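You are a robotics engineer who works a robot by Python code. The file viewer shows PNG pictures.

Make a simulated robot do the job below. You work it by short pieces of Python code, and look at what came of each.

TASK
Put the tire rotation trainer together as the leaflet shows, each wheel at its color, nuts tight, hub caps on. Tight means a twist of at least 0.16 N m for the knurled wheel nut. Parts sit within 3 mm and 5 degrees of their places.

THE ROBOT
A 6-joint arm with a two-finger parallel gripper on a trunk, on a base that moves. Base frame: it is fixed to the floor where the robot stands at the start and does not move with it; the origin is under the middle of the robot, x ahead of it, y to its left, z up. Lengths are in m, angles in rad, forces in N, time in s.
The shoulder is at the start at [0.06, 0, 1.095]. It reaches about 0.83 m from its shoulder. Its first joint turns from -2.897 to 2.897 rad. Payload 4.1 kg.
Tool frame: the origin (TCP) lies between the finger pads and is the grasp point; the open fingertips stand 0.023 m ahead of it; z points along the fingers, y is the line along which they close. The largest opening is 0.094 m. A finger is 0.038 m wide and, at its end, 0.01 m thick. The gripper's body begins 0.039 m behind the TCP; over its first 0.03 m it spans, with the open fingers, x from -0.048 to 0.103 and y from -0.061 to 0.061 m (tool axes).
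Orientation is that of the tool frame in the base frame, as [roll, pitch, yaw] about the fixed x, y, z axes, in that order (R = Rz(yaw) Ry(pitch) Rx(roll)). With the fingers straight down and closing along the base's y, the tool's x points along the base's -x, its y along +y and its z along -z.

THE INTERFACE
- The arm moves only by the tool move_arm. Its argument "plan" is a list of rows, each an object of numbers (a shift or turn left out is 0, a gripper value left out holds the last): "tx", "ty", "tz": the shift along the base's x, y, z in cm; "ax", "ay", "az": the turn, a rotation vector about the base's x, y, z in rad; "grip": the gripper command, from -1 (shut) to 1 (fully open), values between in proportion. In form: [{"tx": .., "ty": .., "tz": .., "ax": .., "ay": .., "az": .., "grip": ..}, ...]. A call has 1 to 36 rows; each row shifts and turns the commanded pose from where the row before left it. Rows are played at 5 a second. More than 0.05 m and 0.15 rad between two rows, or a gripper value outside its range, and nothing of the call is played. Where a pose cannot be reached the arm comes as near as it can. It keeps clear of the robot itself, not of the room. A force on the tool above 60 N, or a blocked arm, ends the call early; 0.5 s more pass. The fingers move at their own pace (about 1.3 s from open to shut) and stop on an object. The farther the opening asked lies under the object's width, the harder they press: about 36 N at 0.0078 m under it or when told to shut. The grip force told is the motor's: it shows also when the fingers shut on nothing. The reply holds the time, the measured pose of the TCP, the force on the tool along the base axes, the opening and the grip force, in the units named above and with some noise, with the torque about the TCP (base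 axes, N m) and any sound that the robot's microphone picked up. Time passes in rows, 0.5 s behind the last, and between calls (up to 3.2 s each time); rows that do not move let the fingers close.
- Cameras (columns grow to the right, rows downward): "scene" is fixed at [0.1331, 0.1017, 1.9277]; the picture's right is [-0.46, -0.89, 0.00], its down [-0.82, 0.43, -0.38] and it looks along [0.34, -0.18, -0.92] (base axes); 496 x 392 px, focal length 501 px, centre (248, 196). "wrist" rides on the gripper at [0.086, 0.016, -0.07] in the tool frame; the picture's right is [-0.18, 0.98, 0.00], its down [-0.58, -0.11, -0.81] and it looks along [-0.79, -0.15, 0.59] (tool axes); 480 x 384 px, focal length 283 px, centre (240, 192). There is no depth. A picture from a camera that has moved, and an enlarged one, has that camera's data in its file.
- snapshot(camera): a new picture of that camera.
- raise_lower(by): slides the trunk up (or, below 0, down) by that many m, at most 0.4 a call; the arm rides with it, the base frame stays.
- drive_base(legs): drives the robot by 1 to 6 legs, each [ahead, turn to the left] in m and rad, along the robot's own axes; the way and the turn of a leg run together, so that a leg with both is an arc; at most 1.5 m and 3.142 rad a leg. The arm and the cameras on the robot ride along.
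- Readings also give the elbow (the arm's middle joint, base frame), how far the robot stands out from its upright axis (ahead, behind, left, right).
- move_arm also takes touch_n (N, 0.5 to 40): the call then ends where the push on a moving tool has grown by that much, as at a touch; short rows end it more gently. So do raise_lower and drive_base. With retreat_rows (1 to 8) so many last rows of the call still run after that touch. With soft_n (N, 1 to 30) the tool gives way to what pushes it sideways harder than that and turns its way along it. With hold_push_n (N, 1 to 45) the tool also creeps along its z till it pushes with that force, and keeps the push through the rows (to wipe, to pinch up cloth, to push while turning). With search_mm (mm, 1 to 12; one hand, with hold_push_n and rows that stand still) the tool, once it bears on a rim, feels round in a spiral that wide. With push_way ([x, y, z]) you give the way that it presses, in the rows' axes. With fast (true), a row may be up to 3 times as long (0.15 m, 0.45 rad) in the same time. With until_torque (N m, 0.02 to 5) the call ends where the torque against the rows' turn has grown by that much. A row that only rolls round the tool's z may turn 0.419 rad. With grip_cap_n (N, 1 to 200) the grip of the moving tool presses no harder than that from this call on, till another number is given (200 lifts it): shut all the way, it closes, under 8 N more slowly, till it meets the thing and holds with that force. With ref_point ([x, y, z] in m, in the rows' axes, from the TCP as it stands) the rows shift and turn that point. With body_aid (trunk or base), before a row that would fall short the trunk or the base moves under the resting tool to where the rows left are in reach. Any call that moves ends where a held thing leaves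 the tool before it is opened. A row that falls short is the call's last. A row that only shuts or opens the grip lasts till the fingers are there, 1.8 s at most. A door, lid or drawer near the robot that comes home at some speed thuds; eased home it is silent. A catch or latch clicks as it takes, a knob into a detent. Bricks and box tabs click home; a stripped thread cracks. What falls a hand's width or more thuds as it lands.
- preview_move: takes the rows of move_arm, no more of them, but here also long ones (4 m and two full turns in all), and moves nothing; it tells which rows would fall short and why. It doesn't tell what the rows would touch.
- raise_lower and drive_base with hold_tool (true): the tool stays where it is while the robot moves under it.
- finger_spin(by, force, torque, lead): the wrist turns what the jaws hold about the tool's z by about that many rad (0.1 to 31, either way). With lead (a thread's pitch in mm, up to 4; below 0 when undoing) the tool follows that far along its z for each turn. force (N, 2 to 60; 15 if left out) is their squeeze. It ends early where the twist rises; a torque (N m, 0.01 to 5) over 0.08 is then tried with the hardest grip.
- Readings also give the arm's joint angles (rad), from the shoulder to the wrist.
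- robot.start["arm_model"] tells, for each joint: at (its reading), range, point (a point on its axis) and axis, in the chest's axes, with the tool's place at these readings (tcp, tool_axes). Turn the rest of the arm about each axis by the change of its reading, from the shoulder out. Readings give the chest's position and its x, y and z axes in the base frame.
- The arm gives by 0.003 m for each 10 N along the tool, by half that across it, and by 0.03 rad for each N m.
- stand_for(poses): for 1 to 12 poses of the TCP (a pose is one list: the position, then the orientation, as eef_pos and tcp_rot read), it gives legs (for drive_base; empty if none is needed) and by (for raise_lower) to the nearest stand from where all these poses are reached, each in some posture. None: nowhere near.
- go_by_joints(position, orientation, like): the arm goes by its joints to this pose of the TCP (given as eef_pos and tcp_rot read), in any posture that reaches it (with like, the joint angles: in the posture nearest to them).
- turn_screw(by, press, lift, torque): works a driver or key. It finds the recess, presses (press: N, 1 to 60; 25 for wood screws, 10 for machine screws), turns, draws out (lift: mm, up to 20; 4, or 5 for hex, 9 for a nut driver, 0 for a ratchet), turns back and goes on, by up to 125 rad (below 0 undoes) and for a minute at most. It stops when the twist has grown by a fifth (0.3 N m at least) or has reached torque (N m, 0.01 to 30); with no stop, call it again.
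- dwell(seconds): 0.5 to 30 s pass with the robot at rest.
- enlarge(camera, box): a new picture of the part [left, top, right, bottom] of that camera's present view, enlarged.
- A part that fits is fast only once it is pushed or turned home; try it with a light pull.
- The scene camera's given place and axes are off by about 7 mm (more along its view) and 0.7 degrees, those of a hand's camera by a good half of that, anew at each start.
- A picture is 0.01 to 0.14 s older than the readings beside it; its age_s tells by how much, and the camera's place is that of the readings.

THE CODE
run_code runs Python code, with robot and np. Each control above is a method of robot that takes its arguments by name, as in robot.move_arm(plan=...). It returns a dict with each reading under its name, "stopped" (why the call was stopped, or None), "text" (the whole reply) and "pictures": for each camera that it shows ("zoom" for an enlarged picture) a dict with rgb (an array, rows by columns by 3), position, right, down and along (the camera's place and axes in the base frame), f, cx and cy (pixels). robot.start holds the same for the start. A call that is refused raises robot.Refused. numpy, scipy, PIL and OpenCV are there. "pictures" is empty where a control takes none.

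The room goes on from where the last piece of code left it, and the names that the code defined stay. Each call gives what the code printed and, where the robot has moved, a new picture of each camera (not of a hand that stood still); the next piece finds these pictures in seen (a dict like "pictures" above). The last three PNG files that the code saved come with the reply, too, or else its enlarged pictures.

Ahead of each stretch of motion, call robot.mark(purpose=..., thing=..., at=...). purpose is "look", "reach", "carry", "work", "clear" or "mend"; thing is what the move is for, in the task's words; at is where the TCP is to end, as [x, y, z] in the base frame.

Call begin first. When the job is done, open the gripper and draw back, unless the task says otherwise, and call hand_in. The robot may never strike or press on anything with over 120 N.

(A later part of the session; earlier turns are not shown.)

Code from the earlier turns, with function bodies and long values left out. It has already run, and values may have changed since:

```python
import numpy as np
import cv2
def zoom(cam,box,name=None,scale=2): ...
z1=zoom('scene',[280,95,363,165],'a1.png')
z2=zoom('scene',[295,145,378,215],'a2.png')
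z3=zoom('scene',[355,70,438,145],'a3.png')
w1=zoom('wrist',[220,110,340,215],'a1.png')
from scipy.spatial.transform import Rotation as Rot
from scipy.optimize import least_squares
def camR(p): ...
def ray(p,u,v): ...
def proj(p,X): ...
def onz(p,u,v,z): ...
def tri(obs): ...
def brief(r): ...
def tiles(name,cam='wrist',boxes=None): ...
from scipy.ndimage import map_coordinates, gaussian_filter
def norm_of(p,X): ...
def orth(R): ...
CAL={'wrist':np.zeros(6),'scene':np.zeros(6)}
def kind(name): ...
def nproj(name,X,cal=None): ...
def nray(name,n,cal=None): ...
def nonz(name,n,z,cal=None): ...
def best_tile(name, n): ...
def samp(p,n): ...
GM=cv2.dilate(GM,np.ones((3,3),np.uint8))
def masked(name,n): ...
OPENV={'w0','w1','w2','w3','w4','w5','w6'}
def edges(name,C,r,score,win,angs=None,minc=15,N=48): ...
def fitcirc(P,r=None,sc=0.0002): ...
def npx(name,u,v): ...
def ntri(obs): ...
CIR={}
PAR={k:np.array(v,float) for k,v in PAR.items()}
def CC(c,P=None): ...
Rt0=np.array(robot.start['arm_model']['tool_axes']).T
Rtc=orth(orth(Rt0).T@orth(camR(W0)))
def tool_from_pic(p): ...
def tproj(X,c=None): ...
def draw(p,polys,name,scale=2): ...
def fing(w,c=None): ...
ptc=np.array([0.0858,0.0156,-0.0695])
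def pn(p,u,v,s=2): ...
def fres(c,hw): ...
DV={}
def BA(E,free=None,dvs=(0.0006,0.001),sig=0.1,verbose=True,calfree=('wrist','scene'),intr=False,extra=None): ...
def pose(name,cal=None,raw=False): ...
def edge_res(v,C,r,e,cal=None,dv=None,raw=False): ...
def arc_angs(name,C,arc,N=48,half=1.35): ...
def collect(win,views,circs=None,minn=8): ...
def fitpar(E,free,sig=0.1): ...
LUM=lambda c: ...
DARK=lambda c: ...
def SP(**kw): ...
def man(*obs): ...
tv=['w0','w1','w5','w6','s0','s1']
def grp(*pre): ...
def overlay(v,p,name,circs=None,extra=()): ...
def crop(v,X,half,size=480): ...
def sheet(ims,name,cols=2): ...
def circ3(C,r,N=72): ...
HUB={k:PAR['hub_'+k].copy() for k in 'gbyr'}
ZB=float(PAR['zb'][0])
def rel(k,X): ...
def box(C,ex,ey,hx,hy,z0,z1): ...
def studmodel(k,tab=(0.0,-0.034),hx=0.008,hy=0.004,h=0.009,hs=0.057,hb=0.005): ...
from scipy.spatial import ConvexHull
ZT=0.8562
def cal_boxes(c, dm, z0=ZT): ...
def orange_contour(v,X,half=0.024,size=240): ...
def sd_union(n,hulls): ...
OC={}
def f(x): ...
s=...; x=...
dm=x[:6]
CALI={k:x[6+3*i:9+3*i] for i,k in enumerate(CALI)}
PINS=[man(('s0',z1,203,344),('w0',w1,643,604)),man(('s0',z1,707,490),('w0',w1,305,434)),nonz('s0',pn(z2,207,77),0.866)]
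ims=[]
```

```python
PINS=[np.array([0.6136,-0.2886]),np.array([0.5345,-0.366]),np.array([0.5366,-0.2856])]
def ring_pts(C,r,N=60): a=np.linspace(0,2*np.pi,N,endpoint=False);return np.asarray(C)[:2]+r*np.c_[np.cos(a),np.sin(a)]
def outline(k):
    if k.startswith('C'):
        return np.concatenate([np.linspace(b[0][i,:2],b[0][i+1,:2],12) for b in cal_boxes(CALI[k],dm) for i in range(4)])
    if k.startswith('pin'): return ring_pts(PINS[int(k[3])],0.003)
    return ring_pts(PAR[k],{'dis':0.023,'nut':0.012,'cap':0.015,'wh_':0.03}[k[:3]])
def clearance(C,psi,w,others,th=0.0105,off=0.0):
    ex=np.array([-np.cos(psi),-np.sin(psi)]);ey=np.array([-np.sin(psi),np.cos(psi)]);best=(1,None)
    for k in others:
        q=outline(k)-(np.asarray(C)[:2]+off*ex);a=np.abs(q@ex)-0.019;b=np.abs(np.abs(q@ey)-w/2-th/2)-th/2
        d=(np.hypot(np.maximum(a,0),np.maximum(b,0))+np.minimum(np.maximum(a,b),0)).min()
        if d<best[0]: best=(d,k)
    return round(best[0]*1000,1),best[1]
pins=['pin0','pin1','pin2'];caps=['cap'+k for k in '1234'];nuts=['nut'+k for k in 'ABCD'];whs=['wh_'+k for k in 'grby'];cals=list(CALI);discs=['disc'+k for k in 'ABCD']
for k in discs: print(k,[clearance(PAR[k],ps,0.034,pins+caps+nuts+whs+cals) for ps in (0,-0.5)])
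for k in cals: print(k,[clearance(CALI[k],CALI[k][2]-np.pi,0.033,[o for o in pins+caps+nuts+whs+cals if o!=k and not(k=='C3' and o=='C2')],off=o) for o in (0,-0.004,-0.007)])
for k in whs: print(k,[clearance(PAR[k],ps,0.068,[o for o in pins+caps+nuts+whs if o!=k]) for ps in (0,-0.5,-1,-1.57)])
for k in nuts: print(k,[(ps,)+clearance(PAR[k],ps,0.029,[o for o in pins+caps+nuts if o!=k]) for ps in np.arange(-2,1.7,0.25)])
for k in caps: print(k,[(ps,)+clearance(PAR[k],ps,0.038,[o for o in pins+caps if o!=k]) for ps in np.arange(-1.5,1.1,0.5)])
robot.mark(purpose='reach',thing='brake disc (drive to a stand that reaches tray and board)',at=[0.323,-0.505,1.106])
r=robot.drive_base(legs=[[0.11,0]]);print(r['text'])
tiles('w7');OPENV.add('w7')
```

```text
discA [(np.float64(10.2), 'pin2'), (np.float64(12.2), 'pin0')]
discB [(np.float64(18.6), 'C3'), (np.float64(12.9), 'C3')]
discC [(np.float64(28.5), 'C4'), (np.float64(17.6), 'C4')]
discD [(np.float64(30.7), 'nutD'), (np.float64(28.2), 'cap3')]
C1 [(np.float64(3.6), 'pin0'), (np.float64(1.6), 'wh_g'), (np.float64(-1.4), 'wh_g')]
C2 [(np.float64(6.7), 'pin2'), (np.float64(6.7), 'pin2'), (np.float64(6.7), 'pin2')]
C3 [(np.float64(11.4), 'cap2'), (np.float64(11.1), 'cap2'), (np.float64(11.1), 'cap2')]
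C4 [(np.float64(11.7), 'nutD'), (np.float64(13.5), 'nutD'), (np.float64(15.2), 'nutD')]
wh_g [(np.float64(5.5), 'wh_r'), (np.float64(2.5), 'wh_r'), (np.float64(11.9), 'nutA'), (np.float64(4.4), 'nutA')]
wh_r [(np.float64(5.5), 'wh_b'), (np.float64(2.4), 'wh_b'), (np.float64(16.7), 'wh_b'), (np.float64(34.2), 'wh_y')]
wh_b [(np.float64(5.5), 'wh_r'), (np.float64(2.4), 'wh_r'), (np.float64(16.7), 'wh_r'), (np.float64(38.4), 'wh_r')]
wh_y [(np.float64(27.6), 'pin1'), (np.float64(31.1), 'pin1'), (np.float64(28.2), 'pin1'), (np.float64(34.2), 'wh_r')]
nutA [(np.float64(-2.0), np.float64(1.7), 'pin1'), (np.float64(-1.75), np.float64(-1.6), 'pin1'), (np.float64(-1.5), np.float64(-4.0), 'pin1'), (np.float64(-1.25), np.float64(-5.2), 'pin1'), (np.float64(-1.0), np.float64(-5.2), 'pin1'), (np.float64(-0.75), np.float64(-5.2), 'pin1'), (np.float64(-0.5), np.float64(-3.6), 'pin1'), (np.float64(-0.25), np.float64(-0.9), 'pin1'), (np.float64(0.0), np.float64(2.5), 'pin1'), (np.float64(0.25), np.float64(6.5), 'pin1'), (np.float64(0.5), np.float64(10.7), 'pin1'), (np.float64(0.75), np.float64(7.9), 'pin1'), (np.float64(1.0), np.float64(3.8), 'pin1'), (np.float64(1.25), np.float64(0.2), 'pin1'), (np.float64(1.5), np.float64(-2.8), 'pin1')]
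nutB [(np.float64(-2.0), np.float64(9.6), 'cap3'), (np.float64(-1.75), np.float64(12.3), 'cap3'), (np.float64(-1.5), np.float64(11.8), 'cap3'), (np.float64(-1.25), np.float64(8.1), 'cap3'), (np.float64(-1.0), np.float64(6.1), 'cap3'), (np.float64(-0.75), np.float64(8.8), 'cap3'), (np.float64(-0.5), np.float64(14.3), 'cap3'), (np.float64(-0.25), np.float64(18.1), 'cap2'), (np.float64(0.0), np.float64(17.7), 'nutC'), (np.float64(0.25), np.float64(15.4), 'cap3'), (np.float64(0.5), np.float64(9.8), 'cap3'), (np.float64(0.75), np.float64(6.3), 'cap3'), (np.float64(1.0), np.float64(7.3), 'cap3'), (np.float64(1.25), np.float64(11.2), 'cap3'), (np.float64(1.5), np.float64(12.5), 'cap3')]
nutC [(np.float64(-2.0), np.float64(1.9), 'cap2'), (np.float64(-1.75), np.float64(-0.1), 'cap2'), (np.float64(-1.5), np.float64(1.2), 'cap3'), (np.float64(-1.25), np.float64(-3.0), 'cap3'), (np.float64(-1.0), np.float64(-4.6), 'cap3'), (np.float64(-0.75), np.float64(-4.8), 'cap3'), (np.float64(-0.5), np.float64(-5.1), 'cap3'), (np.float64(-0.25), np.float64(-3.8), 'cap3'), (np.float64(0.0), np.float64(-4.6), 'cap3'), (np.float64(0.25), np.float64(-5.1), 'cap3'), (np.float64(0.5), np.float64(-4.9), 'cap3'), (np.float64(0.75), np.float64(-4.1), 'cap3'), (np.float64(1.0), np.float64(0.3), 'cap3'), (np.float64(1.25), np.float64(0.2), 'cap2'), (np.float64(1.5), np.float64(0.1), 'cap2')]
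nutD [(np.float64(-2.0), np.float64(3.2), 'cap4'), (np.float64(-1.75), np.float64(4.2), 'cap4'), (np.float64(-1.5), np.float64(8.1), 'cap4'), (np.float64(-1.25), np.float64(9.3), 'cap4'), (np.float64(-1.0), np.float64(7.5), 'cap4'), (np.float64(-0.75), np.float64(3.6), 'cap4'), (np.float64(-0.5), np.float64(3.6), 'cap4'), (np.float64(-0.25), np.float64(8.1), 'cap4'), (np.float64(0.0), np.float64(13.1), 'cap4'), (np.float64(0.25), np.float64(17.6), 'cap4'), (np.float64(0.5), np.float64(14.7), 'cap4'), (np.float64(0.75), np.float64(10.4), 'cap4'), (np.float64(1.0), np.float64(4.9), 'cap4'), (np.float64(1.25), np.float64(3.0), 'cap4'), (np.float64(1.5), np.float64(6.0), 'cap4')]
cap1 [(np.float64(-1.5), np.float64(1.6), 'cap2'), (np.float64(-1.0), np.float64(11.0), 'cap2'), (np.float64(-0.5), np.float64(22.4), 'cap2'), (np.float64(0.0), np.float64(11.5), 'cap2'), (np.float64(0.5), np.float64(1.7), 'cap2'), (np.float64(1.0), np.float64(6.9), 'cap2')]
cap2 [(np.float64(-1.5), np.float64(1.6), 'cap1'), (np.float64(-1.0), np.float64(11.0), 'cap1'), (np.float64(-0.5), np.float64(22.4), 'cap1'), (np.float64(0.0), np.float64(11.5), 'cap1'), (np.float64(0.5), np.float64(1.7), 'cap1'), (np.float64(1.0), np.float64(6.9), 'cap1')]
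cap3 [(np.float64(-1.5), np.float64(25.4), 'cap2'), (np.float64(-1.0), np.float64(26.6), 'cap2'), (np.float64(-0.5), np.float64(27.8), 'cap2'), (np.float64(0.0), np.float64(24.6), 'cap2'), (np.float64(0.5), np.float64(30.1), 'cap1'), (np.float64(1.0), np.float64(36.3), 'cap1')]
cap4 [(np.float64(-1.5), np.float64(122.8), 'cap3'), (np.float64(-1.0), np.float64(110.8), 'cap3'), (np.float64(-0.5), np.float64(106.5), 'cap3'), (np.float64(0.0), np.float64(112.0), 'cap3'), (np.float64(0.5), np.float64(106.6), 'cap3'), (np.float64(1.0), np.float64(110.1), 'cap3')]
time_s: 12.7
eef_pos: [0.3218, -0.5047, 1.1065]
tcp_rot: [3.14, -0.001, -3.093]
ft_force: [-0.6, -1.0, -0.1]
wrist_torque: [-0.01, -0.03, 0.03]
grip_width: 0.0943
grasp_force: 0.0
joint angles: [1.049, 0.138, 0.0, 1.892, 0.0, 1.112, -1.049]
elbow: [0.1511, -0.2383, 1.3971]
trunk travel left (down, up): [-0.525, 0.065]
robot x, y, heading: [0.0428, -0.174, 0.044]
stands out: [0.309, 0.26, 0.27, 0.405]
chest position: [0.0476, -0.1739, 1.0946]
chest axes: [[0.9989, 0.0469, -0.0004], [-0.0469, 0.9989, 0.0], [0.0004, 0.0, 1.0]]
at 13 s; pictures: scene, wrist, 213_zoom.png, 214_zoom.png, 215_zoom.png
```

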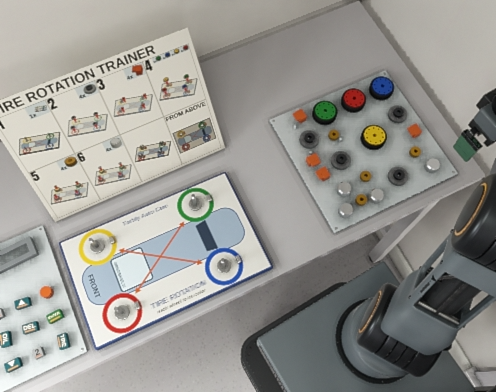

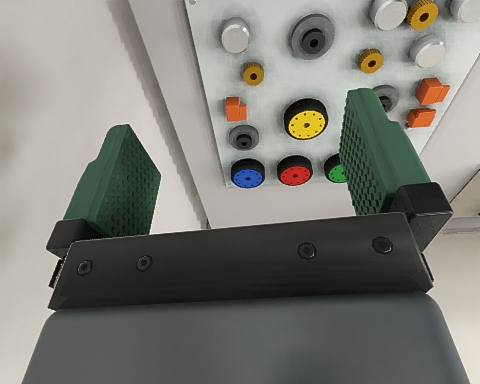

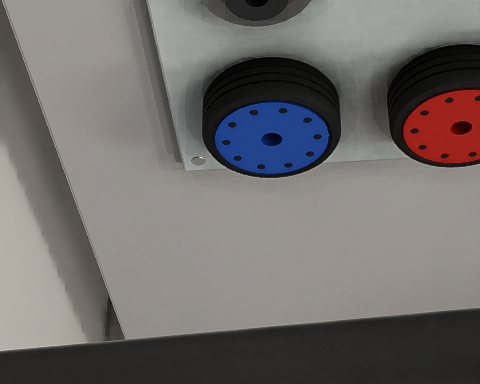

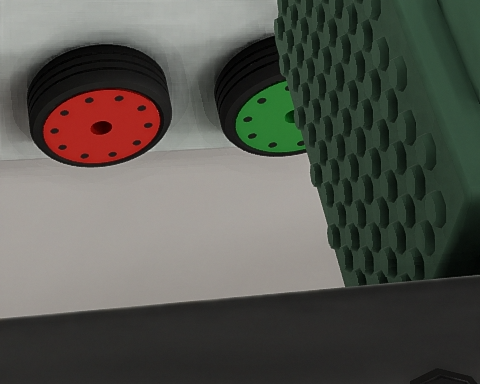

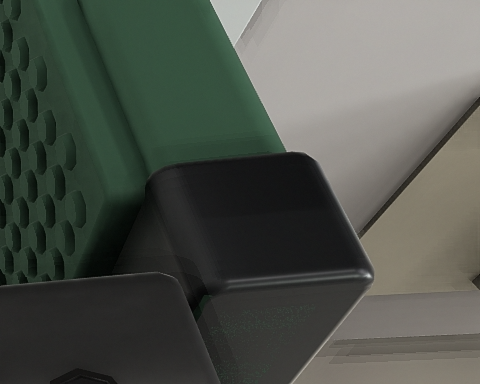

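```python
TIP=0.023
def Rdown(psi): return Rot.from_euler('z',psi).as_matrix()@np.diag([-1.,1,-1])
def psi_of(R): return np.arctan2(-R[1,0],-R[0,0])
def gcmd(w): return float(np.clip(w/0.0943*2-1,-1,1))
def cam_in_tool():
    c=CAL['wrist'];return ptc+Rtc@c[:3],Rtc@Rot.from_rotvec(c[3:]).as_matrix()
def tool_of(v):
    o,R=pose(v);pc,Rc=cam_in_tool();Rt=R@Rc.T;return o-Rt@pc,Rt
MASKS={}
def make_mask(w,held=None):
    M=np.zeros((384,480),np.uint8);cv2.fillPoly(M,[np.array([(44,236),(440,207),(454,215),(480,384),(0,384)],np.int32)],1)
    def hull(P):
        uv=np.array([240,192])+283.3*tproj(P);cv2.fillConvexPoly(M,cv2.convexHull(uv.round().astype(np.int32)),1)
    for s in (-1,1):
        for th,z0,z1 in ((0.011,0.0235,0.0),(0.017,0.008,-0.04),(0.024,-0.018,-0.04)):
            hull(np.array([(x,s*(w/2+y),z) for x in (-0.0195,0.0195) for y in (-0.0005,th) for z in (z0,z1)]))
    if held is not None:
        for P in held: hull(P)
    return cv2.dilate(M,np.ones((5,5),np.uint8))
def masked(name,n):
    if kind(name)!='wrist': return False
    u=int(240+283.3*n[0]);v=int(192+283.3*n[1])
    if not(0<=u<480 and 0<=v<384): return True
    return bool(MASKS.get(name,GM)[v,u])
ST=dict(w=0.0943,held=None,n=7,gone=set(),log=[])
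def static_circs():
    return [c for c,d in CIR.items() if c.split('_')[0] in ('ro','ri','wf','nh','dh','dt','dn','dr','db','ct') and d['xy'] not in ST['gone']]
def locate(v,circs=None,quiet=False):
    circs=circs or static_circs();DV.pop(v,None);d=np.zeros(6)
    for win in (0.003,0.0015):
        Ev={}
        for cn in circs:
            c=CIR[cn];C,r=CC(c);o,R=pose(v);q=(C-o)@R
            if q[2]<0.03 or q[2]>0.6 or abs(q[0]/q[2])>1.2 or abs(q[1]/q[2])>1.0: continue
            e=edges(v,C,r,c['score'],min(win,0.6*r),angs=arc_angs(v,C,c.get('arc')),minc=c.get('minc',25))
            if len(e)>=6: Ev[cn]=e
        if not Ev: print('no features');return None
        def f(x,split=False):
            out={cn:edge_res(v,*CC(CIR[cn]),e,None,x,raw=True)*np.linalg.norm(CC(CIR[cn])[0]-pose(v,raw=True)[0]) for cn,e in Ev.items()}
            if split: return out
            o=np.concatenate(list(out.values()))/(0.0004 if win>0.002 else 0.00015);return np.r_[np.sign(o)*np.sqrt(np.log1p(o*o)),x[:3]/0.001,x[3:]/0.0015]
        s=least_squares(f,d,x_scale=0.001);d=s.x;DV[v]=d
    out=f(d,True);ED[v]=Ev
    bad={cn:round(float(np.median(np.abs(o)))*1000,2) for cn,o in out.items() if np.median(np.abs(o))>0.00025}
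    if not quiet: print(' ',v,'dv',(d*1000).round(2),'n',len(out),'res mm',round(float(np.median(np.abs(np.concatenate(list(out.values())))))*1000,3),'odd',bad)
    return d
ED={}
def look(r=None,loc=True):
    ST['n']+=1;v='w%d'%ST['n'];tiles(v)
    MASKS[v]=make_mask(ST['w'],ST['held'])
    if loc: locate(v)
    p,R=tool_of(v);ST['p'],ST['R'],ST['v']=p,R,v
    tilt=Rot.from_matrix(R@Rdown(psi_of(R)).T).as_rotvec()
    msg=f"  {v} tool {p.round(4)} psi {psi_of(R):.4f} tilt {(tilt[:2]*1000).round(1)} mrad"
    if 'cmd' in ST: msg+=f" | off aim {((p-ST['cmd'])*1000).round(2)} mm"
    print(msg);return v
def smooth_path(pts,rad=0.05):
    """polyline with rounded corners, as dense points"""
    pts=[np.asarray(p,float) for p in pts];out=[pts[0]]
    for i in range(1,len(pts)-1):
        a,b,c=pts[i-1],pts[i],pts[i+1];la,lc=np.linalg.norm(a-b),np.linalg.norm(c-b)
        if la<1e-6 or lc<1e-6: continue
        R_=rad[i-1] if np.ndim(rad) else rad
        ra=min(R_,la*(0.5 if i>1 else 0.9));rc=min(R_,lc*(0.5 if i<len(pts)-2 else 0.9))
        p0,p2=b+(a-b)/la*ra,b+(c-b)/lc*rc
        out+=[(1-t)**2*p0+2*t*(1-t)*b+t*t*p2 for t in np.linspace(0,1,16)]
    out.append(pts[-1]);P=np.array(out);s=np.r_[0,np.cumsum(np.linalg.norm(np.diff(P,axis=0),axis=1))]
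    return P,s
def plan_rows(pts,R0,psi1,vmax=0.046,acc=0.012,rad=0.05,grip=None,grip_at=0.0,turn=(0.1,0.85),vend=0.0,nmin=1):
    P,s=smooth_path(pts,rad);L=s[-1]
    psi0=psi_of(R0);dpsi=psi1-psi0;tilt=Rot.from_matrix(Rdown(psi0)@R0.T).as_rotvec()
    ss=np.linspace(0,L,400);vv=np.minimum(vmax,np.minimum(np.sqrt(2*acc*ss+(acc/2)**2),np.sqrt(2*acc*0.7*(L-ss)+max(vend,acc/4)**2)))
    tt=np.r_[0,np.cumsum(np.diff(ss)/(0.5*(vv[1:]+vv[:-1])))];N=max(nmin,int(np.ceil(tt[-1])))
    while True:
        u=np.arange(N+1)/N;sk=np.interp(u*tt[-1],tt,ss);Q=np.stack([np.interp(sk,s,P[:,i]) for i in range(3)],1)
        w=np.clip((u-turn[0])/(turn[1]-turn[0]),0,1);w=0.5*w+0.5*w*w*(3-2*w)
        if np.abs(np.diff(w)*dpsi).max()<0.145: break
        N+=1
    rows=[];Rp=R0
    for k in range(N):
        Rk=Rot.from_rotvec(-tilt*(1-w[k+1])).as_matrix()@Rdown(psi0+dpsi*w[k+1]) if abs(dpsi)<1 else Rdown(psi0+dpsi*w[k+1])@Rdown(psi0).T@Rot.from_rotvec(tilt*w[k+1]).as_matrix()@R0
        a=Rot.from_matrix(Rk@Rp.T).as_rotvec();Rp=Rk;d=(Q[k+1]-Q[k])*100
        row=dict(tx=d[0],ty=d[1],tz=d[2],ax=a[0],ay=a[1],az=a[2]);row={k_:round(float(x),5) for k_,x in row.items()}
        if grip is not None and u[k]>=grip_at: row['grip']=grip
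        rows.append(row)
    return rows
def run(rows,**kw):
    for i in range(0,len(rows),36):
        r=robot.move_arm(plan=rows[i:i+36],**kw)
        if r['stopped']: break
    after(r);return r
def after(r):
    ST['r']=r;ST['w']=r['grip_width'];ST['log'].append({k:v for k,v in r.items() if k!='pictures'})
    known=('time_s','eef_pos','tcp_rot','ft_force','wrist_torque','grip_width','grasp_force','joint angles','elbow','trunk travel','robot x','stands out','chest')
    extra=[l for l in r['text'].split('\n') if not l.startswith(known)]
    print(f"t={r['time_s']} pos={r['eef_pos']} rot={r['tcp_rot']} F={r['ft_force']} T={r['wrist_torque']} w={r['grip_width']} gf={r['grasp_force']}",'| STOP '+str(r['stopped']) if r['stopped'] else '',extra or '')
def go(pts,psi,kw={},level=True,**k):
    R0=ST['R'] if level else Rdown(psi_of(ST['R']))
    rows=plan_rows([ST['p']]+list(pts),R0,psi,**k);r=run(rows,**kw);ST['cmd']=np.array(pts[-1],float);ST['p']=ST['cmd'].copy();ST['R']=Rdown(psi);return r
locate('w7');ST['p'],ST['R']=tool_of('w7');print(ST['p'],psi_of(ST['R']))
def prev(tour):
    p,ps=ST['p'],psi_of(ST['R']);rows=[]
    for q,a in tour:
        d=(np.array(q)-p)*100;rows.append(dict(tx=d[0],ty=d[1],tz=d[2],az=a-ps));p,ps=np.array(q),a
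    print(robot.preview_move(plan=rows)['text'])
prev([((0.39,-0.433,0.888),0),((0.604,-0.529,0.885),0),((0.604,-0.529,0.98),0),((0.631,-0.314,0.88),-1.57),((0.374,-0.28,0.88),-0.5),((0.379,-0.324,0.88),-1.57),((0.3885,0.018,0.9),0),((0.4,0.248,0.98),0),((0.4,0.215,0.89),-1.62),((0.556,0.24,0.99),0),((0.556,0.24,0.89),0)])
```

```text
w7 dv [-0.55 -1.09 -1.47  0.24  0.56 -0.18] n 22 res mm 0.043 odd {}
[ 0.32216948 -0.50535974  1.10490154] 0.04575426124810557
every row is in reach
at 13 s; pictures: scene, wrist
```

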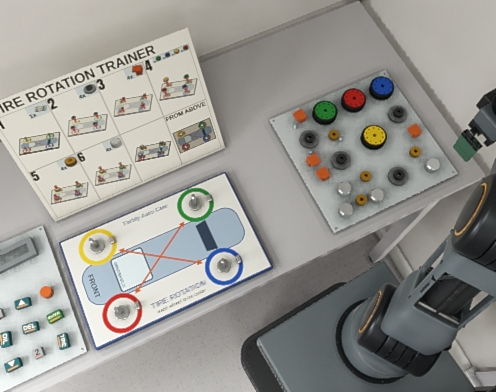

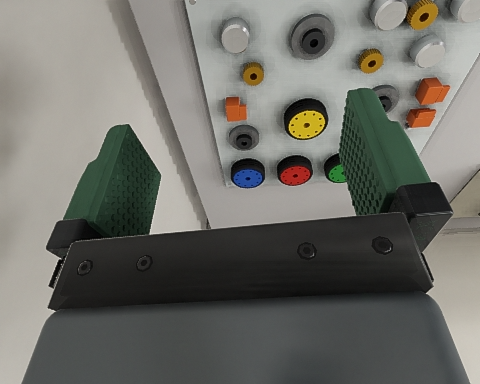

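```python
ZD=0.8642+0.001+TIP   # TCP height for a disc's hub
P=PAR['discD']
robot.mark(purpose='reach',thing='brake disc',at=[*P,ZD])
r=go([[*P,0.975],[*P,0.918]],0.0,grip=gcmd(0.036))
v=look()
```

```text
t=14.9 pos=[0.3903, -0.4318, 0.9191] rot=[3.138, 0.002, -3.137] F=[-0.6, -0.3, -0.1] T=[0.01, -0.02, -0.01] w=0.0358 gf=0.0  ["joints allow a turn about the tool's z of: [3.665, -2.269]"]
  w8 dv [ 0.66 -0.79  0.35 -1.07  1.01  0.47] n 16 res mm 0.043 odd {'dn_D': 0.42}
  w8 tool [ 0.3909 -0.4331  0.918 ] psi 0.0048 tilt [ 3.5 -0.4] mrad | off aim [1.03 0.29 0.03] mm
at 15 s; pictures: scene, wrist, 233_zoom.png, 234_zoom.png, 235_zoom.png
```

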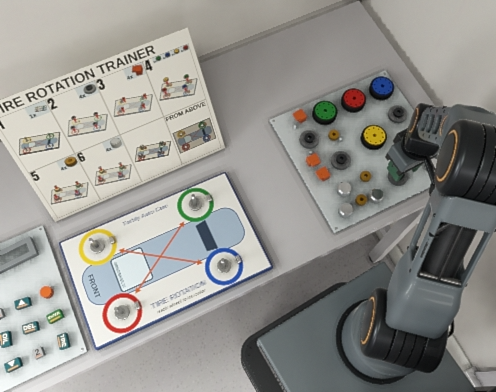

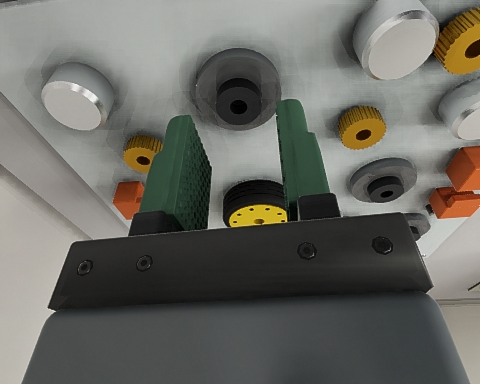

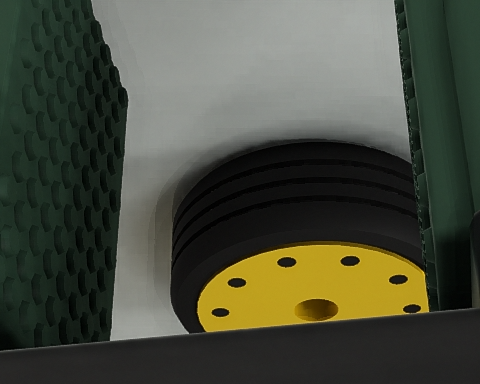

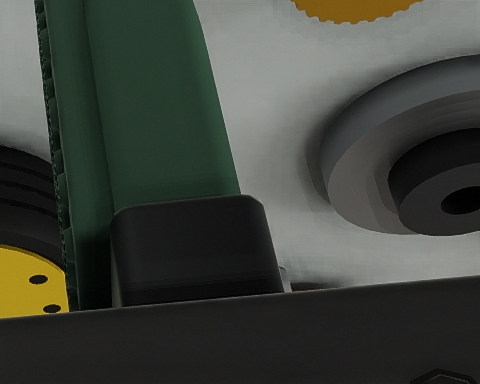

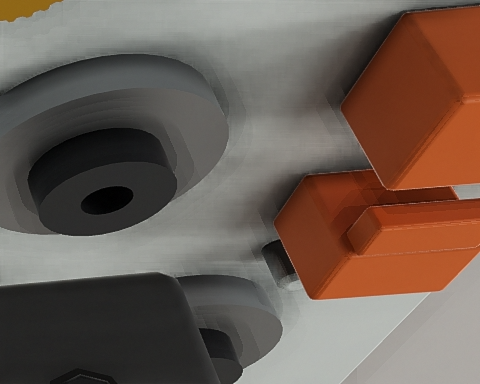

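```python
v=look()
def show(v,X=None,half=0.04,name='a1.png',extra=(),circs=None,size=640):
    X=ST['p']+[0,0,-0.03] if X is None else X
    c=crop(v,X,half,size);polys=[(q,'yellow') for q in fing(ST['w'])]+list(extra)
    for cn in (circs if circs is not None else static_circs()):
        C,r_=CC(CIR[cn]);a=arc_angs(v,C,CIR[cn].get('arc'),96,1.57);a=np.r_[a,a[0]] if CIR[cn].get('arc') in (None,'all') else a
        Q=C+r_*np.c_[np.cos(a),np.sin(a),0*a];o,R=pose(v)
        if ((Q-o)@R[:,2]).min()>0.02: polys.append((nproj(v,Q),'cyan'))
    return draw(c,polys,name,1)
show(v,half=0.05)
```

```text
w9 dv [ 0.67 -0.8   0.35 -1.    1.04  0.5 ] n 16 res mm 0.042 odd {}
  w9 tool [ 0.3909 -0.4331  0.918 ] psi 0.0048 tilt [ 3.6 -0.4] mrad | off aim [1.03 0.29 0.02] mm
at 15 s; pictures: a1.png
```

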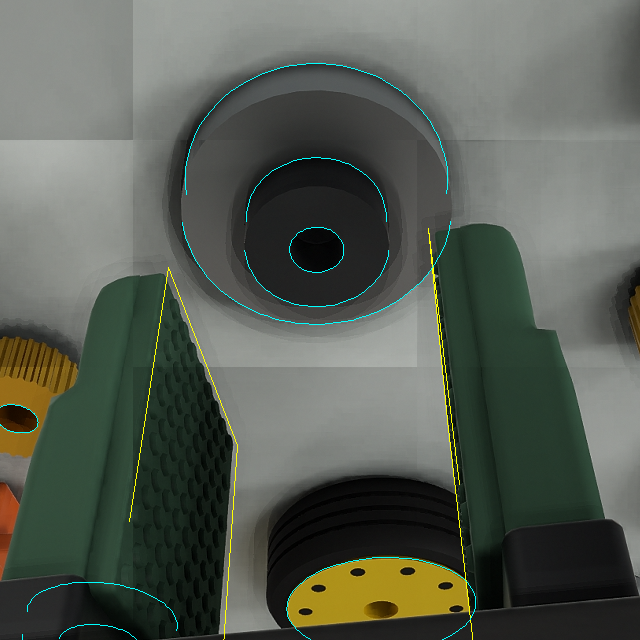

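```python
r=go([[*P,ZD]],0.0,acc=0.008)
v=look()
im1=show(v,np.r_[P,0.868],0.04,None,size=480)
if np.linalg.norm(ST['p']-ST['cmd'])<0.0015:
    r=run([dict(grip=-1)])
    v=look();im2=show(v,np.r_[P,0.868],0.04,None,size=480);sheet([im1,im2],'a1.png')
else: im1.save('a1.png')
```

```text
t=16.0 pos=[0.3869, -0.432, 0.89] rot=[-3.137, -0.001, 3.138] F=[-0.4, 0.5, 0.1] T=[-0.02, -0.01, 0.03] w=0.0358 gf=0.1  ["joints allow a turn about the tool's z of: [3.665, -2.269]"]
  w10 dv [ 0.55 -0.19 -0.87 -1.28  1.63  0.38] n 9 res mm 0.042 odd {'dn_D': 0.52}
  w10 tool [ 0.3877 -0.4328  0.8889] psi -0.0042 tilt [-3.9  3.5] mrad | off aim [-2.09  0.61  0.69] mm
at 16 s; pictures: scene, wrist, a1.png
```

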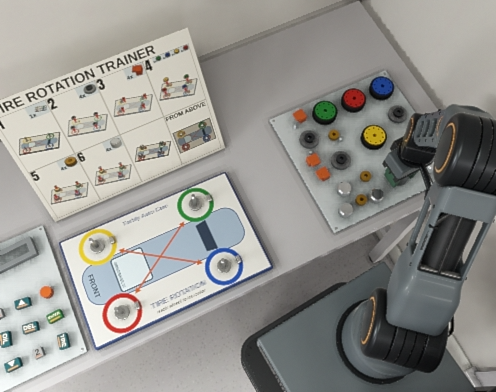

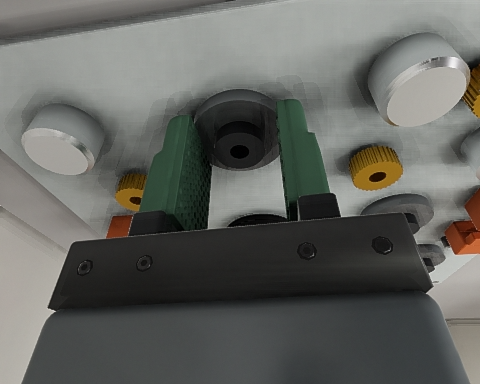

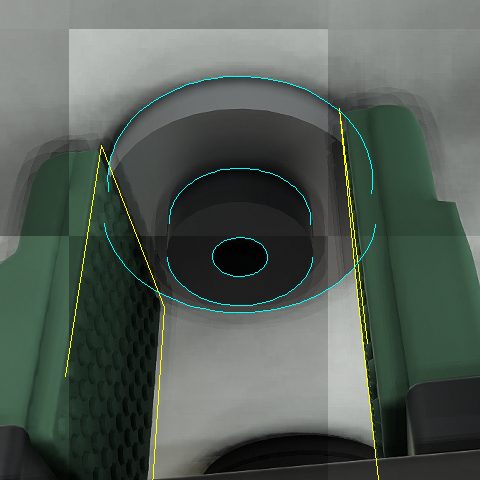

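```python
r=run([dict(grip=-1)])
ST['gone'].add('discD')
v=look()
def held_fit(v,circs,c0):
    """where a held part sits in the tool frame. circs: (dz from reference, r, score, arc, minc); c0 start value (tool frame) of the reference point"""
    p,R=tool_of(v);c=np.array(c0,float);keep=MASKS[v];MASKS[v]=make_mask(ST['w']-0.0005,None) if True else keep
    for win in (0.0025,0.0012):
        Es=[]
        for dz,r_,sc,arc,minc in circs:
            C=p+R@c+[0,0,dz];e=edges(v,C,r_,sc,min(win,0.5*r_),angs=arc_angs(v,C,arc,72),minc=minc)
            if len(e)>=4: Es.append((dz,r_,e))
        def f(x,split=False):
            o=[edge_res(v,p+R@x+[0,0,dz],r_,e)*0.13 for dz,r_,e in Es]
            if split: return o
            o=np.concatenate(o)/0.0001;return np.r_[np.sign(o)*np.sqrt(np.log1p(o*o)),(x-c0)/0.002]
        c=least_squares(f,c,x_scale=0.001).x
    MASKS[v]=keep
    print('  held at (tool frame, mm)',(c*1000).round(2),'res',[(len(o),round(float(np.median(np.abs(o)))*1000,2)) for o in f(c,True)],'world',(p+R@c).round(4))
    ST['c']=c;ST['hpolys']=[(nproj(v,circ3(p+R@c+[0,0,dz],r_)),'magenta') for dz,r_,*_ in circs]
    return c
DISC_C=[(0,0.0045,DARK,'all',6),(0,0.0119,DARK,'far',10),(-0.0079,0.023,DARK,'far',10),(-0.0158,0.023,DARK,'near',10)]
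c=held_fit(v,DISC_C,ST['R'].T@(np.r_[P,0.8721]-ST['p']))
show(v,np.r_[P,0.868],0.04,extra=ST['hpolys'])
print(r['joint angles'])
```

```text
t=16.8 pos=[0.3868, -0.4319, 0.8901] rot=[-3.135, -0.001, 3.138] F=[-0.3, 0.4, 0.4] T=[0.0, 0.0, -0.02] w=0.0219 gf=35.5  ['mean force: [-0.25, 0.18, 0.02]', "joints allow a turn about the tool's z of: [3.665, -2.269]"]
  w11 dv [ 0.46 -0.09 -0.88 -1.87  1.2   0.43] n 4 res mm 0.048 odd {}
  w11 tool [ 0.3876 -0.4326  0.8891] psi -0.0041 tilt [-5.1  2.9] mrad | off aim [-2.24  0.82  0.85] mm
  held at (tool frame, mm) [-2.22 -0.18 16.81] res [(72, 0.04), (14, 0.01), (8, 0.01), (17, 0.03)] world [ 0.3898 -0.4329  0.8722]
[0.798, 0.534, 0.0, 2.108, -0.01, 0.497, -0.738]
at 17 s; pictures: scene, wrist, a1.png
```

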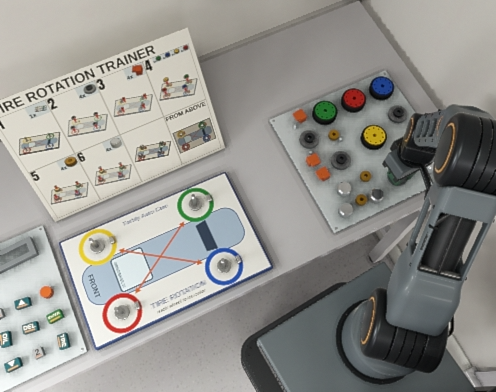

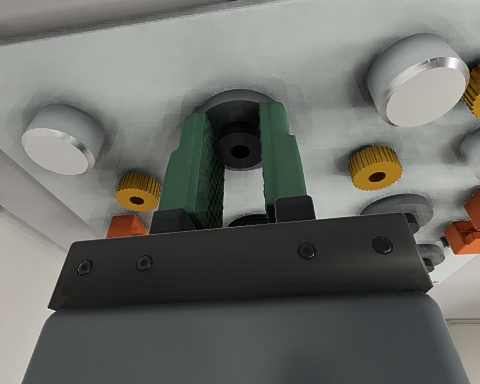

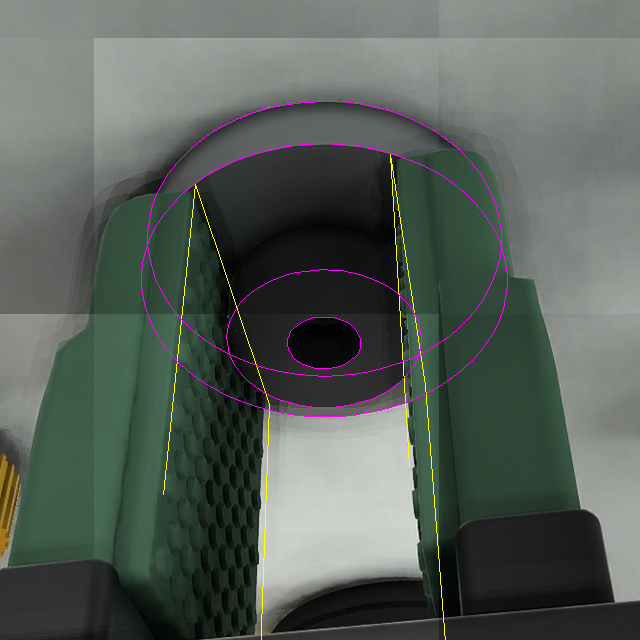

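```python
# keep the commanded pose apart from the seen pose
ST['C']=np.r_[P,ZD]-np.array([1.03,0.29,0.02])/1000; ST['CR']=Rot.from_rotvec([-0.0036,0.0004,0]).as_matrix()@Rdown(-0.0048)
ERR=[]
def track(rows):
    for w in rows:
        ST['C']=ST['C']+np.array([w.get('tx',0),w.get('ty',0),w.get('tz',0)])/100
        ST['CR']=Rot.from_rotvec([w.get('ax',0),w.get('ay',0),w.get('az',0)]).as_matrix()@ST['CR']
def run(rows,**kw):
    for i in range(0,len(rows),36):
        r=robot.move_arm(plan=rows[i:i+36],**kw);track(rows[i:i+36])
        if r['stopped']: break
    after(r);return r
def look(loc=True):
    ST['n']+=1;v='w%d'%ST['n'];tiles(v)
    MASKS[v]=make_mask(ST['w'],ST['held'])
    if loc: locate(v)
    p,R=tool_of(v);ST['p'],ST['R'],ST['v']=p,R,v
    tilt=Rot.from_matrix(R@Rdown(psi_of(R)).T).as_rotvec();er=Rot.from_matrix(R@ST['CR'].T).as_rotvec()
    ERR.append(dict(v=v,dp=p-ST['C'],dr=er,q=ST['r']['joint angles'],eef=ST['r']['eef_pos'],p=p,R=R))
    print(f"  {v} tool {p.round(4)} psi {psi_of(R):.4f} tilt {(tilt[:2]*1000).round(1)} | seen-commanded {((p-ST['C'])*1000).round(2)} mm {(er*1000).round(1)} mrad");return v
def goC(pts,psi,kw={},**k):
    """a long move, planned from the commanded pose"""
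    rows=plan_rows([ST['C']]+list(pts),ST['CR'],psi,**k);r=run(rows,**kw);ST['p']=ST['C'].copy();ST['R']=ST['CR'].copy();return r
def held_hull(c,r,z0,z1): return [np.r_[circ3(c+[0,0,z0],r,24),circ3(c+[0,0,z1],r,24)]]
ST['held']=held_hull(c,0.0235,0.0075,0.0165)+held_hull(c,0.0125,0,0.008)
ZS=ZB+0.057
def tcp_for(xy,zref,psi): return np.r_[xy,zref]-Rdown(psi)@ST['c']
T=tcp_for(HUB['b'],ZS+0.0158+0.012,0)
robot.mark(purpose='carry',thing='brake disc',at=list(tcp_for(HUB['b'],ZB+0.021,0)))
r=goC([[*ST['C'][:2],0.99],[*T[:2],0.99],T],0.0,rad=[0.07,0.04])
v=look()
c=held_fit(v,DISC_C,ST['c']);print('to stud',((ST['p']+ST['R']@c)[:2]-HUB['b'])*1000)
show(v,np.r_[HUB['b'],0.92],0.06,extra=ST['hpolys']+[(nproj(v,q),'lime') for q in studmodel('b')[:5]])
```

```text
t=20.5 pos=[0.3841, 0.0186, 0.9693] rot=[-3.14, 0.002, -3.136] F=[-0.5, -0.4, 0.6] T=[-0.01, 0.0, -0.01] w=0.0219 gf=35.9  ["joints allow a turn about the tool's z of: [2.269, -3.491]"]
  w12 dv [ 0.45  0.34 -0.36 -0.87 -1.34 -0.27] n 11 res mm 0.043 odd {}
  w12 tool [0.3854 0.0189 0.9684] psi 0.0036 tilt [-2.6 -1.8] | seen-commanded [-0.8   0.66  0.2 ] mm [-2.6 -1.8  3.6] mrad
  held at (tool frame, mm) [-2.32 -0.18 16.71] res [(67, 0.03), (14, 0.01), (8, 0.04), (13, 0.03)] world [0.3878 0.0186 0.9517]
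to stud [-0.67302667  0.63110104]
at 20 s; pictures: scene, wrist, a1.png
```

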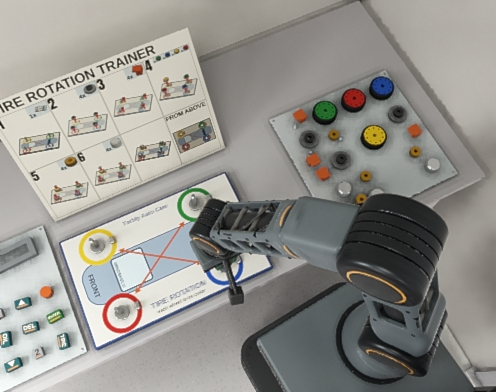

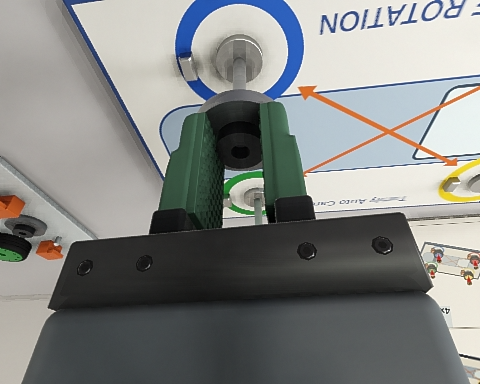

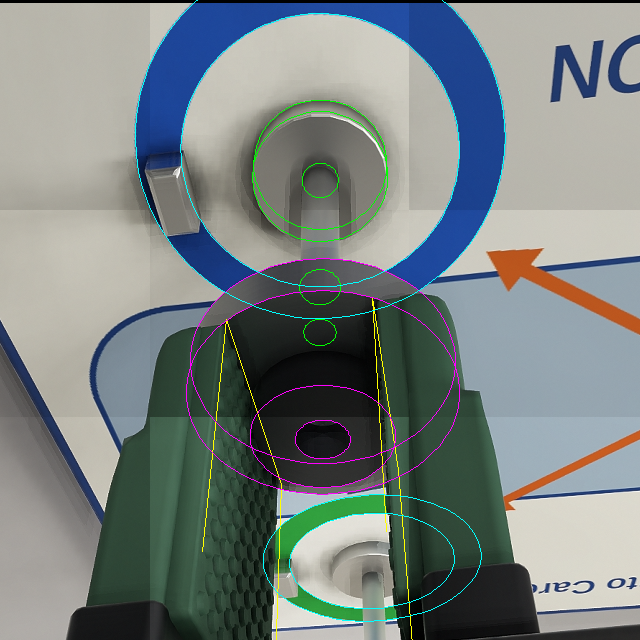

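```python
def lin(d,n,rot=(0,0,0),**e):
    d=np.asarray(d,float)*100/n;a=np.asarray(rot,float)/n
    return [dict(tx=round(d[0],5),ty=round(d[1],5),tz=round(d[2],5),ax=round(a[0],6),ay=round(a[1],6),az=round(a[2],6),**e) for _ in range(n)]
def part(): return ST['p']+ST['R']@ST['c']
e=HUB['b']-part()[:2]
r=run(lin([*e,-0.003],1)+lin([0,0,-0.006],2))
v=look();print('to stud',(part()[:2]-HUB['b'])*1000,'gap',part()[2]-0.0158-ZS)
show(v,np.r_[HUB['b'],0.92],0.06,size=400)
```

```text
t=21.6 pos=[0.3851, 0.0185, 0.9608] rot=[-3.14, 0.002, -3.136] F=[0.2, 0.4, -0.1] T=[-0.03, 0.02, -0.02] w=0.0219 gf=35.6  ["joints allow a turn about the tool's z of: [2.443, -3.491]"]
  w13 dv [-0.28  1.01  0.19 -0.33  0.33  0.94] n 10 res mm 0.042 odd {}
  w13 tool [0.3856 0.0183 0.96  ] psi 0.0037 tilt [-2.6 -1.9] | seen-commanded [-1.31  0.69  0.75] mm [-2.6 -1.9  3.7] mrad
to stud [-0.5032206   0.03105564] gap 0.0038405369381138144
at 22 s; pictures: scene, wrist, a1.png
```

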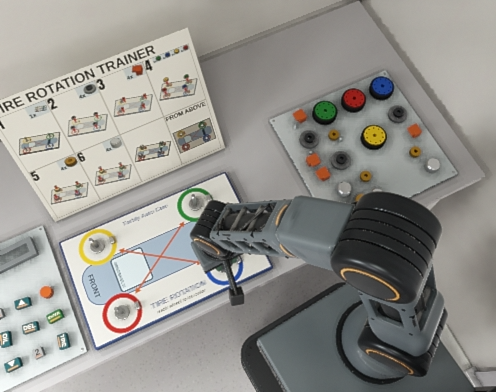

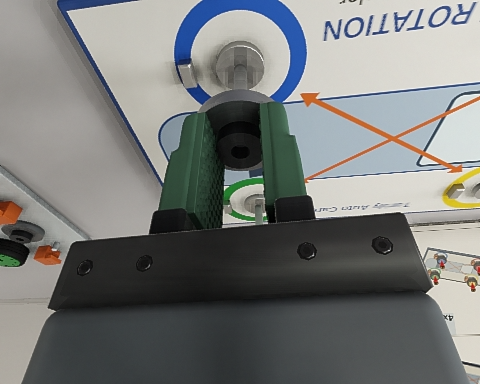

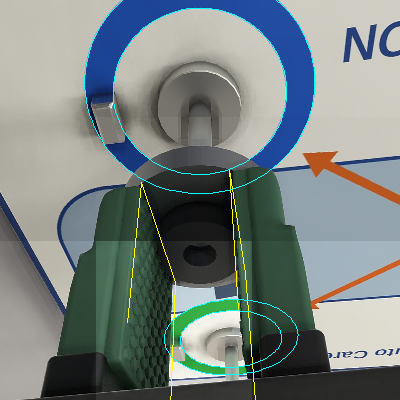

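```python
e=HUB['b']-part()[:2];dz=part()[2]-(ZB+0.021)
r=run(lin([*e,-0.002],1)+lin([0,0,-(dz-0.002-0.003)],11)+lin([0,0,-0.0045],3),touch_n=5)
v=look();c=held_fit(v,DISC_C,ST['c']);print('to stud',(part()[:2]-HUB['b'])*1000,'hub top above board',part()[2]-ZB)
show(v,np.r_[HUB['b'],0.89],0.05,size=560,extra=ST['hpolys'])
```

```text
t=22.7 pos=[0.3856, 0.019, 0.9546] rot=[-3.138, 0.002, -3.136] F=[0.7, -0.3, -0.7] T=[0.0, -0.01, 0.01] w=0.0216 gf=36.4 | STOP stopped in row 3: the force on the tool changed by as much as was asked; the commanded pose now lies on the row's line, as far along as the tool got ["joints allow a turn about the tool's z of: [2.443, -3.491]", "stopped in row 3: the force on the tool changed by as much as was asked; the commanded pose now lies on the row's line, as far along as the tool got"]
  w14 dv [-1.31  0.32 -0.26  0.03 -0.99 -0.43] n 8 res mm 0.052 odd {}
  w14 tool [0.3862 0.0194 0.9557] psi 0.0036 tilt [-3.1 -1. ] | seen-commanded [-1.2   1.87 53.57] mm [-3.1 -1.   3.6] mrad
  held at (tool frame, mm) [-2.13 -0.15 16.72] res [(69, 0.04), (14, 0.02), (5, 0.02), (15, 0.02)] world [0.3884 0.0192 0.939 ]
to stud [-0.09757693  1.19415034] hub top above board 0.07232381612088334
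at 23 s; pictures: scene, wrist, a1.png
```

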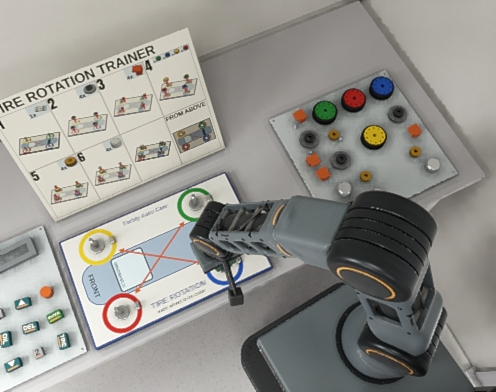

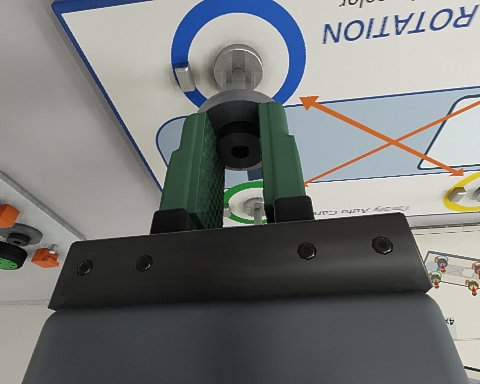

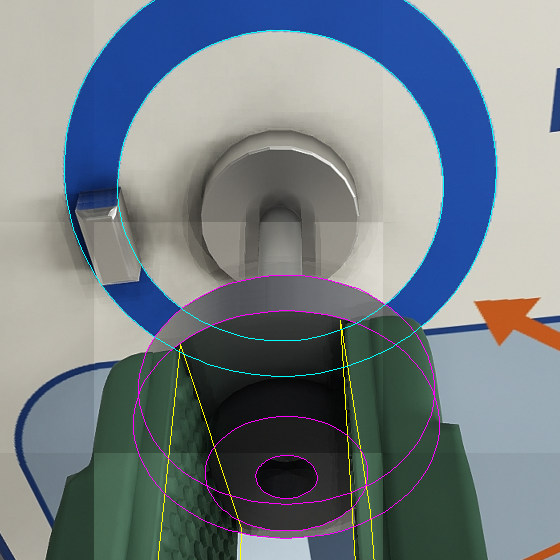

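```python
AM=robot.start['arm_model'];JI=[0,1,3,4,5,6]
CH=np.array([0.0476,-0.1739,1.095]);CHR=Rot.from_euler('z',0.0469).as_matrix()
def fk(q):
    R=np.eye(3);t=np.zeros(3)
    for i in JI:
        a=np.array(AM['axis'][i]);a=a/np.linalg.norm(a);p=np.array(AM['point'][i]);Ri=Rot.from_rotvec(a*(q[i]-AM['at'][i])).as_matrix()
        t=t+R@(p-Ri@p);R=R@Ri
    return CH+CHR@(R@np.array(AM['tcp'])+t),CHR@R@orth(Rt0)
def jac(q):
    p,R=fk(q);J=[]
    for i in JI:
        q2=np.array(q,float);q2[i]+=1e-5;p2,R2=fk(q2);J.append(np.r_[p2-p,Rot.from_matrix(R2@R.T).as_rotvec()]/1e-5)
    return np.array(J).T
ST['C'][2]=ST['p'][2]-0.0005;ERR[-1]['dp'][2]=0.0005
for e in ERR:
    p,R=fk(e['q']);J=jac(e['q'])
    print(e['v'],e['q'],'\n    joint err',(np.linalg.solve(J,np.r_[e['dp'],e['dr']])*1000).round(1),' seen-fk',((e['p']-p)*1000).round(1),(Rot.from_matrix(e['R']@R.T).as_rotvec()*1000).round(1),'seen-eef',((e['p']-e['eef'])*1000).round(1))
for l in ST['log']:
    p,R=fk(l['joint angles']);print(l['time_s'],l['joint angles'],l['chest position'],l['chest axes'][0],l['trunk travel left (down, up)'],((np.array(l['eef_pos'])-p)*1000).round(1))
```

```text
w12 [-0.552, 0.218, 0.0, 2.274, -0.005, 0.649, 0.597] 
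    joint err [-4.7 -1.2  0.9 -5.3  0.4  5.2]  seen-fk [ 0.4  1.2 -0.2] [-0.4  0.5 -2.4] seen-eef [ 1.3  0.3 -0.9]
w13 [-0.55, 0.241, 0.0, 2.278, -0.005, 0.623, 0.595] 
    joint err [-5.6 -3.7  2.2 -5.4  1.4  6.3]  seen-fk [ 0.3  1.2 -0. ] [ 0.1 -0.5 -2.4] seen-eef [ 0.5 -0.2 -0.8]
w14 [-0.552, 0.253, 0.0, 2.278, -0.005, 0.611, 0.597] 
    joint err [-8.3 -0.8 -1.  -5.4  2.8  9.1]  seen-fk [ 0.9  1.5 -0.3] [-0.5  0.4 -2.5] seen-eef [0.6 0.4 1.1]
14.9 [0.796, 0.464, 0.0, 2.1, 0.007, 0.578, -0.761] [0.0471, -0.174, 1.0946] [0.9989, 0.0469, -0.0001] [-0.525, 0.065] [-0.6  1.8  0.5]
16.0 [0.798, 0.536, 0.0, 2.108, -0.009, 0.497, -0.738] [0.047, -0.1737, 1.0942] [0.9989, 0.0469, 0.0] [-0.525, 0.065] [-0.3  1.2  0.8]
16.8 [0.798, 0.534, 0.0, 2.108, -0.01, 0.497, -0.738] [0.047, -0.1735, 1.0942] [0.9989, 0.047, 0.0] [-0.525, 0.065] [-0.6  1.6  0.1]
20.5 [-0.552, 0.218, 0.0, 2.274, -0.005, 0.649, 0.597] [0.047, -0.1734, 1.0942] [0.9989, 0.047, 0.0] [-0.525, 0.065] [-0.9  0.9  0.7]
21.6 [-0.55, 0.241, 0.0, 2.278, -0.005, 0.623, 0.595] [0.047, -0.1734, 1.0942] [0.9989, 0.0469, 0.0] [-0.525, 0.065] [-0.2  1.4  0.8]
22.7 [-0.552, 0.253, 0.0, 2.278, -0.005, 0.611, 0.597] [0.0472, -0.1733, 1.0942] [0.9989, 0.047, -0.0002] [-0.525, 0.065] [ 0.3  1.1 -1.4]
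at 23 s; pictures: none, as the robot has not moved
```

```python
e=HUB['b']-part()[:2];dz=part()[2]-(ZB+0.021)
r=run(lin([*e,0],1)+lin([0,0,-0.003],2)+lin([0,0,-(dz-0.003-0.003)],10)+lin([0,0,-0.005],3),touch_n=10)
v=look();c=held_fit(v,DISC_C,ST['c']);print('to stud',(part()[:2]-HUB['b'])*1000,'hub top above board',part()[2]-ZB)
show(v,np.r_[HUB['b'],0.89],0.05,size=560,extra=ST['hpolys'])
```

```text
t=24.7 pos=[0.3864, 0.0169, 0.9434] rot=[-3.14, 0.002, -3.136] F=[-0.6, -0.4, 2.1] T=[-0.01, 0.01, 0.0] w=0.0216 gf=36.2 | STOP stopped in row 7: the force on the tool changed by as much as was asked; the commanded pose now lies on the row's line, as far along as the tool got ["joints allow a turn about the tool's z of: [2.443, -3.491]", "stopped in row 7: the force on the tool changed by as much as was asked; the commanded pose now lies on the row's line, as far along as the tool got"]
  w15 dv [ 0.15 -0.02  0.79 -0.99 -1.24  1.56] n 6 res mm 0.038 odd {}
  w15 tool [0.3869 0.0179 0.9431] psi 0.0038 tilt [-2.8 -1.6] | seen-commanded [-0.59  1.57 41.23] mm [-2.8 -1.6  3.8] mrad
  held at (tool frame, mm) [-2.16 -0.14 16.72] res [(56, 0.04), (14, 0.03), (5, 0.06), (9, 0.02)] world [0.3891 0.0177 0.9264]
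to stud [ 0.6507078  -0.27607625] hub top above board 0.059727980824020976
at 25 s; pictures: scene, wrist, a1.png
```

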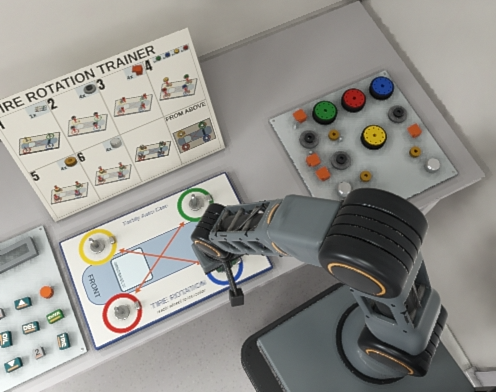

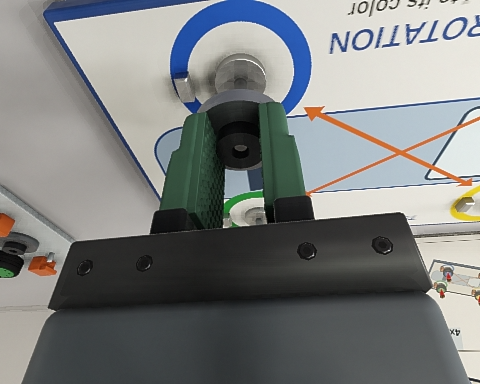

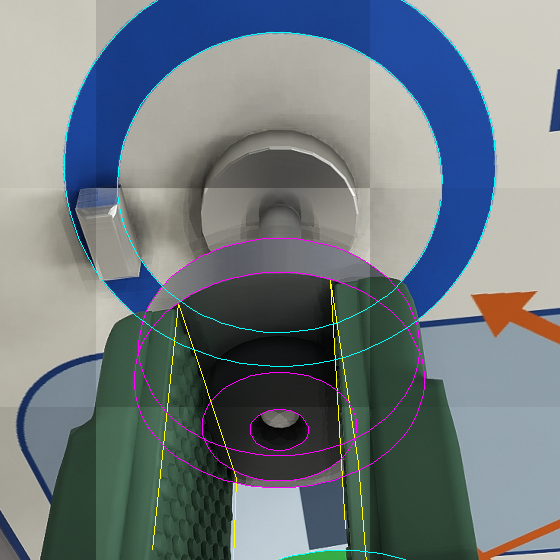

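```python
def resync():
    # after an early stop the commanded height is where the tool got
    ST['C'][2]=ST['p'][2]-0.0003
resync()
e=HUB['b']-part()[:2];dz=part()[2]-(ZB+0.021)
r=run(lin([*e,0],1)+lin([0,0,-0.003],2)+lin([0,0,-(dz-0.003-0.003)],7)+lin([0,0,-0.005],3),touch_n=10)
v=look();c=held_fit(v,DISC_C,ST['c']);print('to stud',(part()[:2]-HUB['b'])*1000,'hub top above board',part()[2]-ZB)
show(v,np.r_[HUB['b'],0.89],0.05,size=560,extra=ST['hpolys'])
```

```text
t=28.0 pos=[0.3843, 0.0169, 0.9058] rot=[-3.14, 0.004, -3.136] F=[-1.4, 0.0, 0.8] T=[0.02, -0.02, -0.01] w=0.0216 gf=35.9 | STOP stopped in row 13: the force on the tool changed by as much as was asked; the commanded pose now lies on the row's line, as far along as the tool got ["joints allow a turn about the tool's z of: [2.443, -3.491]", "stopped in row 13: the force on the tool changed by as much as was asked; the commanded pose now lies on the row's line, as far along as the tool got"]
  w16 dv [-0.33  0.77 -0.3   0.64  0.39  0.15] n 2 res mm 0.042 odd {}
  w16 tool [0.3862 0.0178 0.905 ] psi 0.0040 tilt [-3.  -1.9] | seen-commanded [-0.71  1.2   2.95] mm [-3.  -1.9  4. ] mrad
  held at (tool frame, mm) [ 2.1   0.98 12.68] res [(25, 0.14), (12, 0.51)] world [0.3841 0.0188 0.8923]
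to stud [-4.3800239   0.73906604] hub top above board 0.0256721575409965
at 28 s; pictures: scene, wrist, a1.png
```

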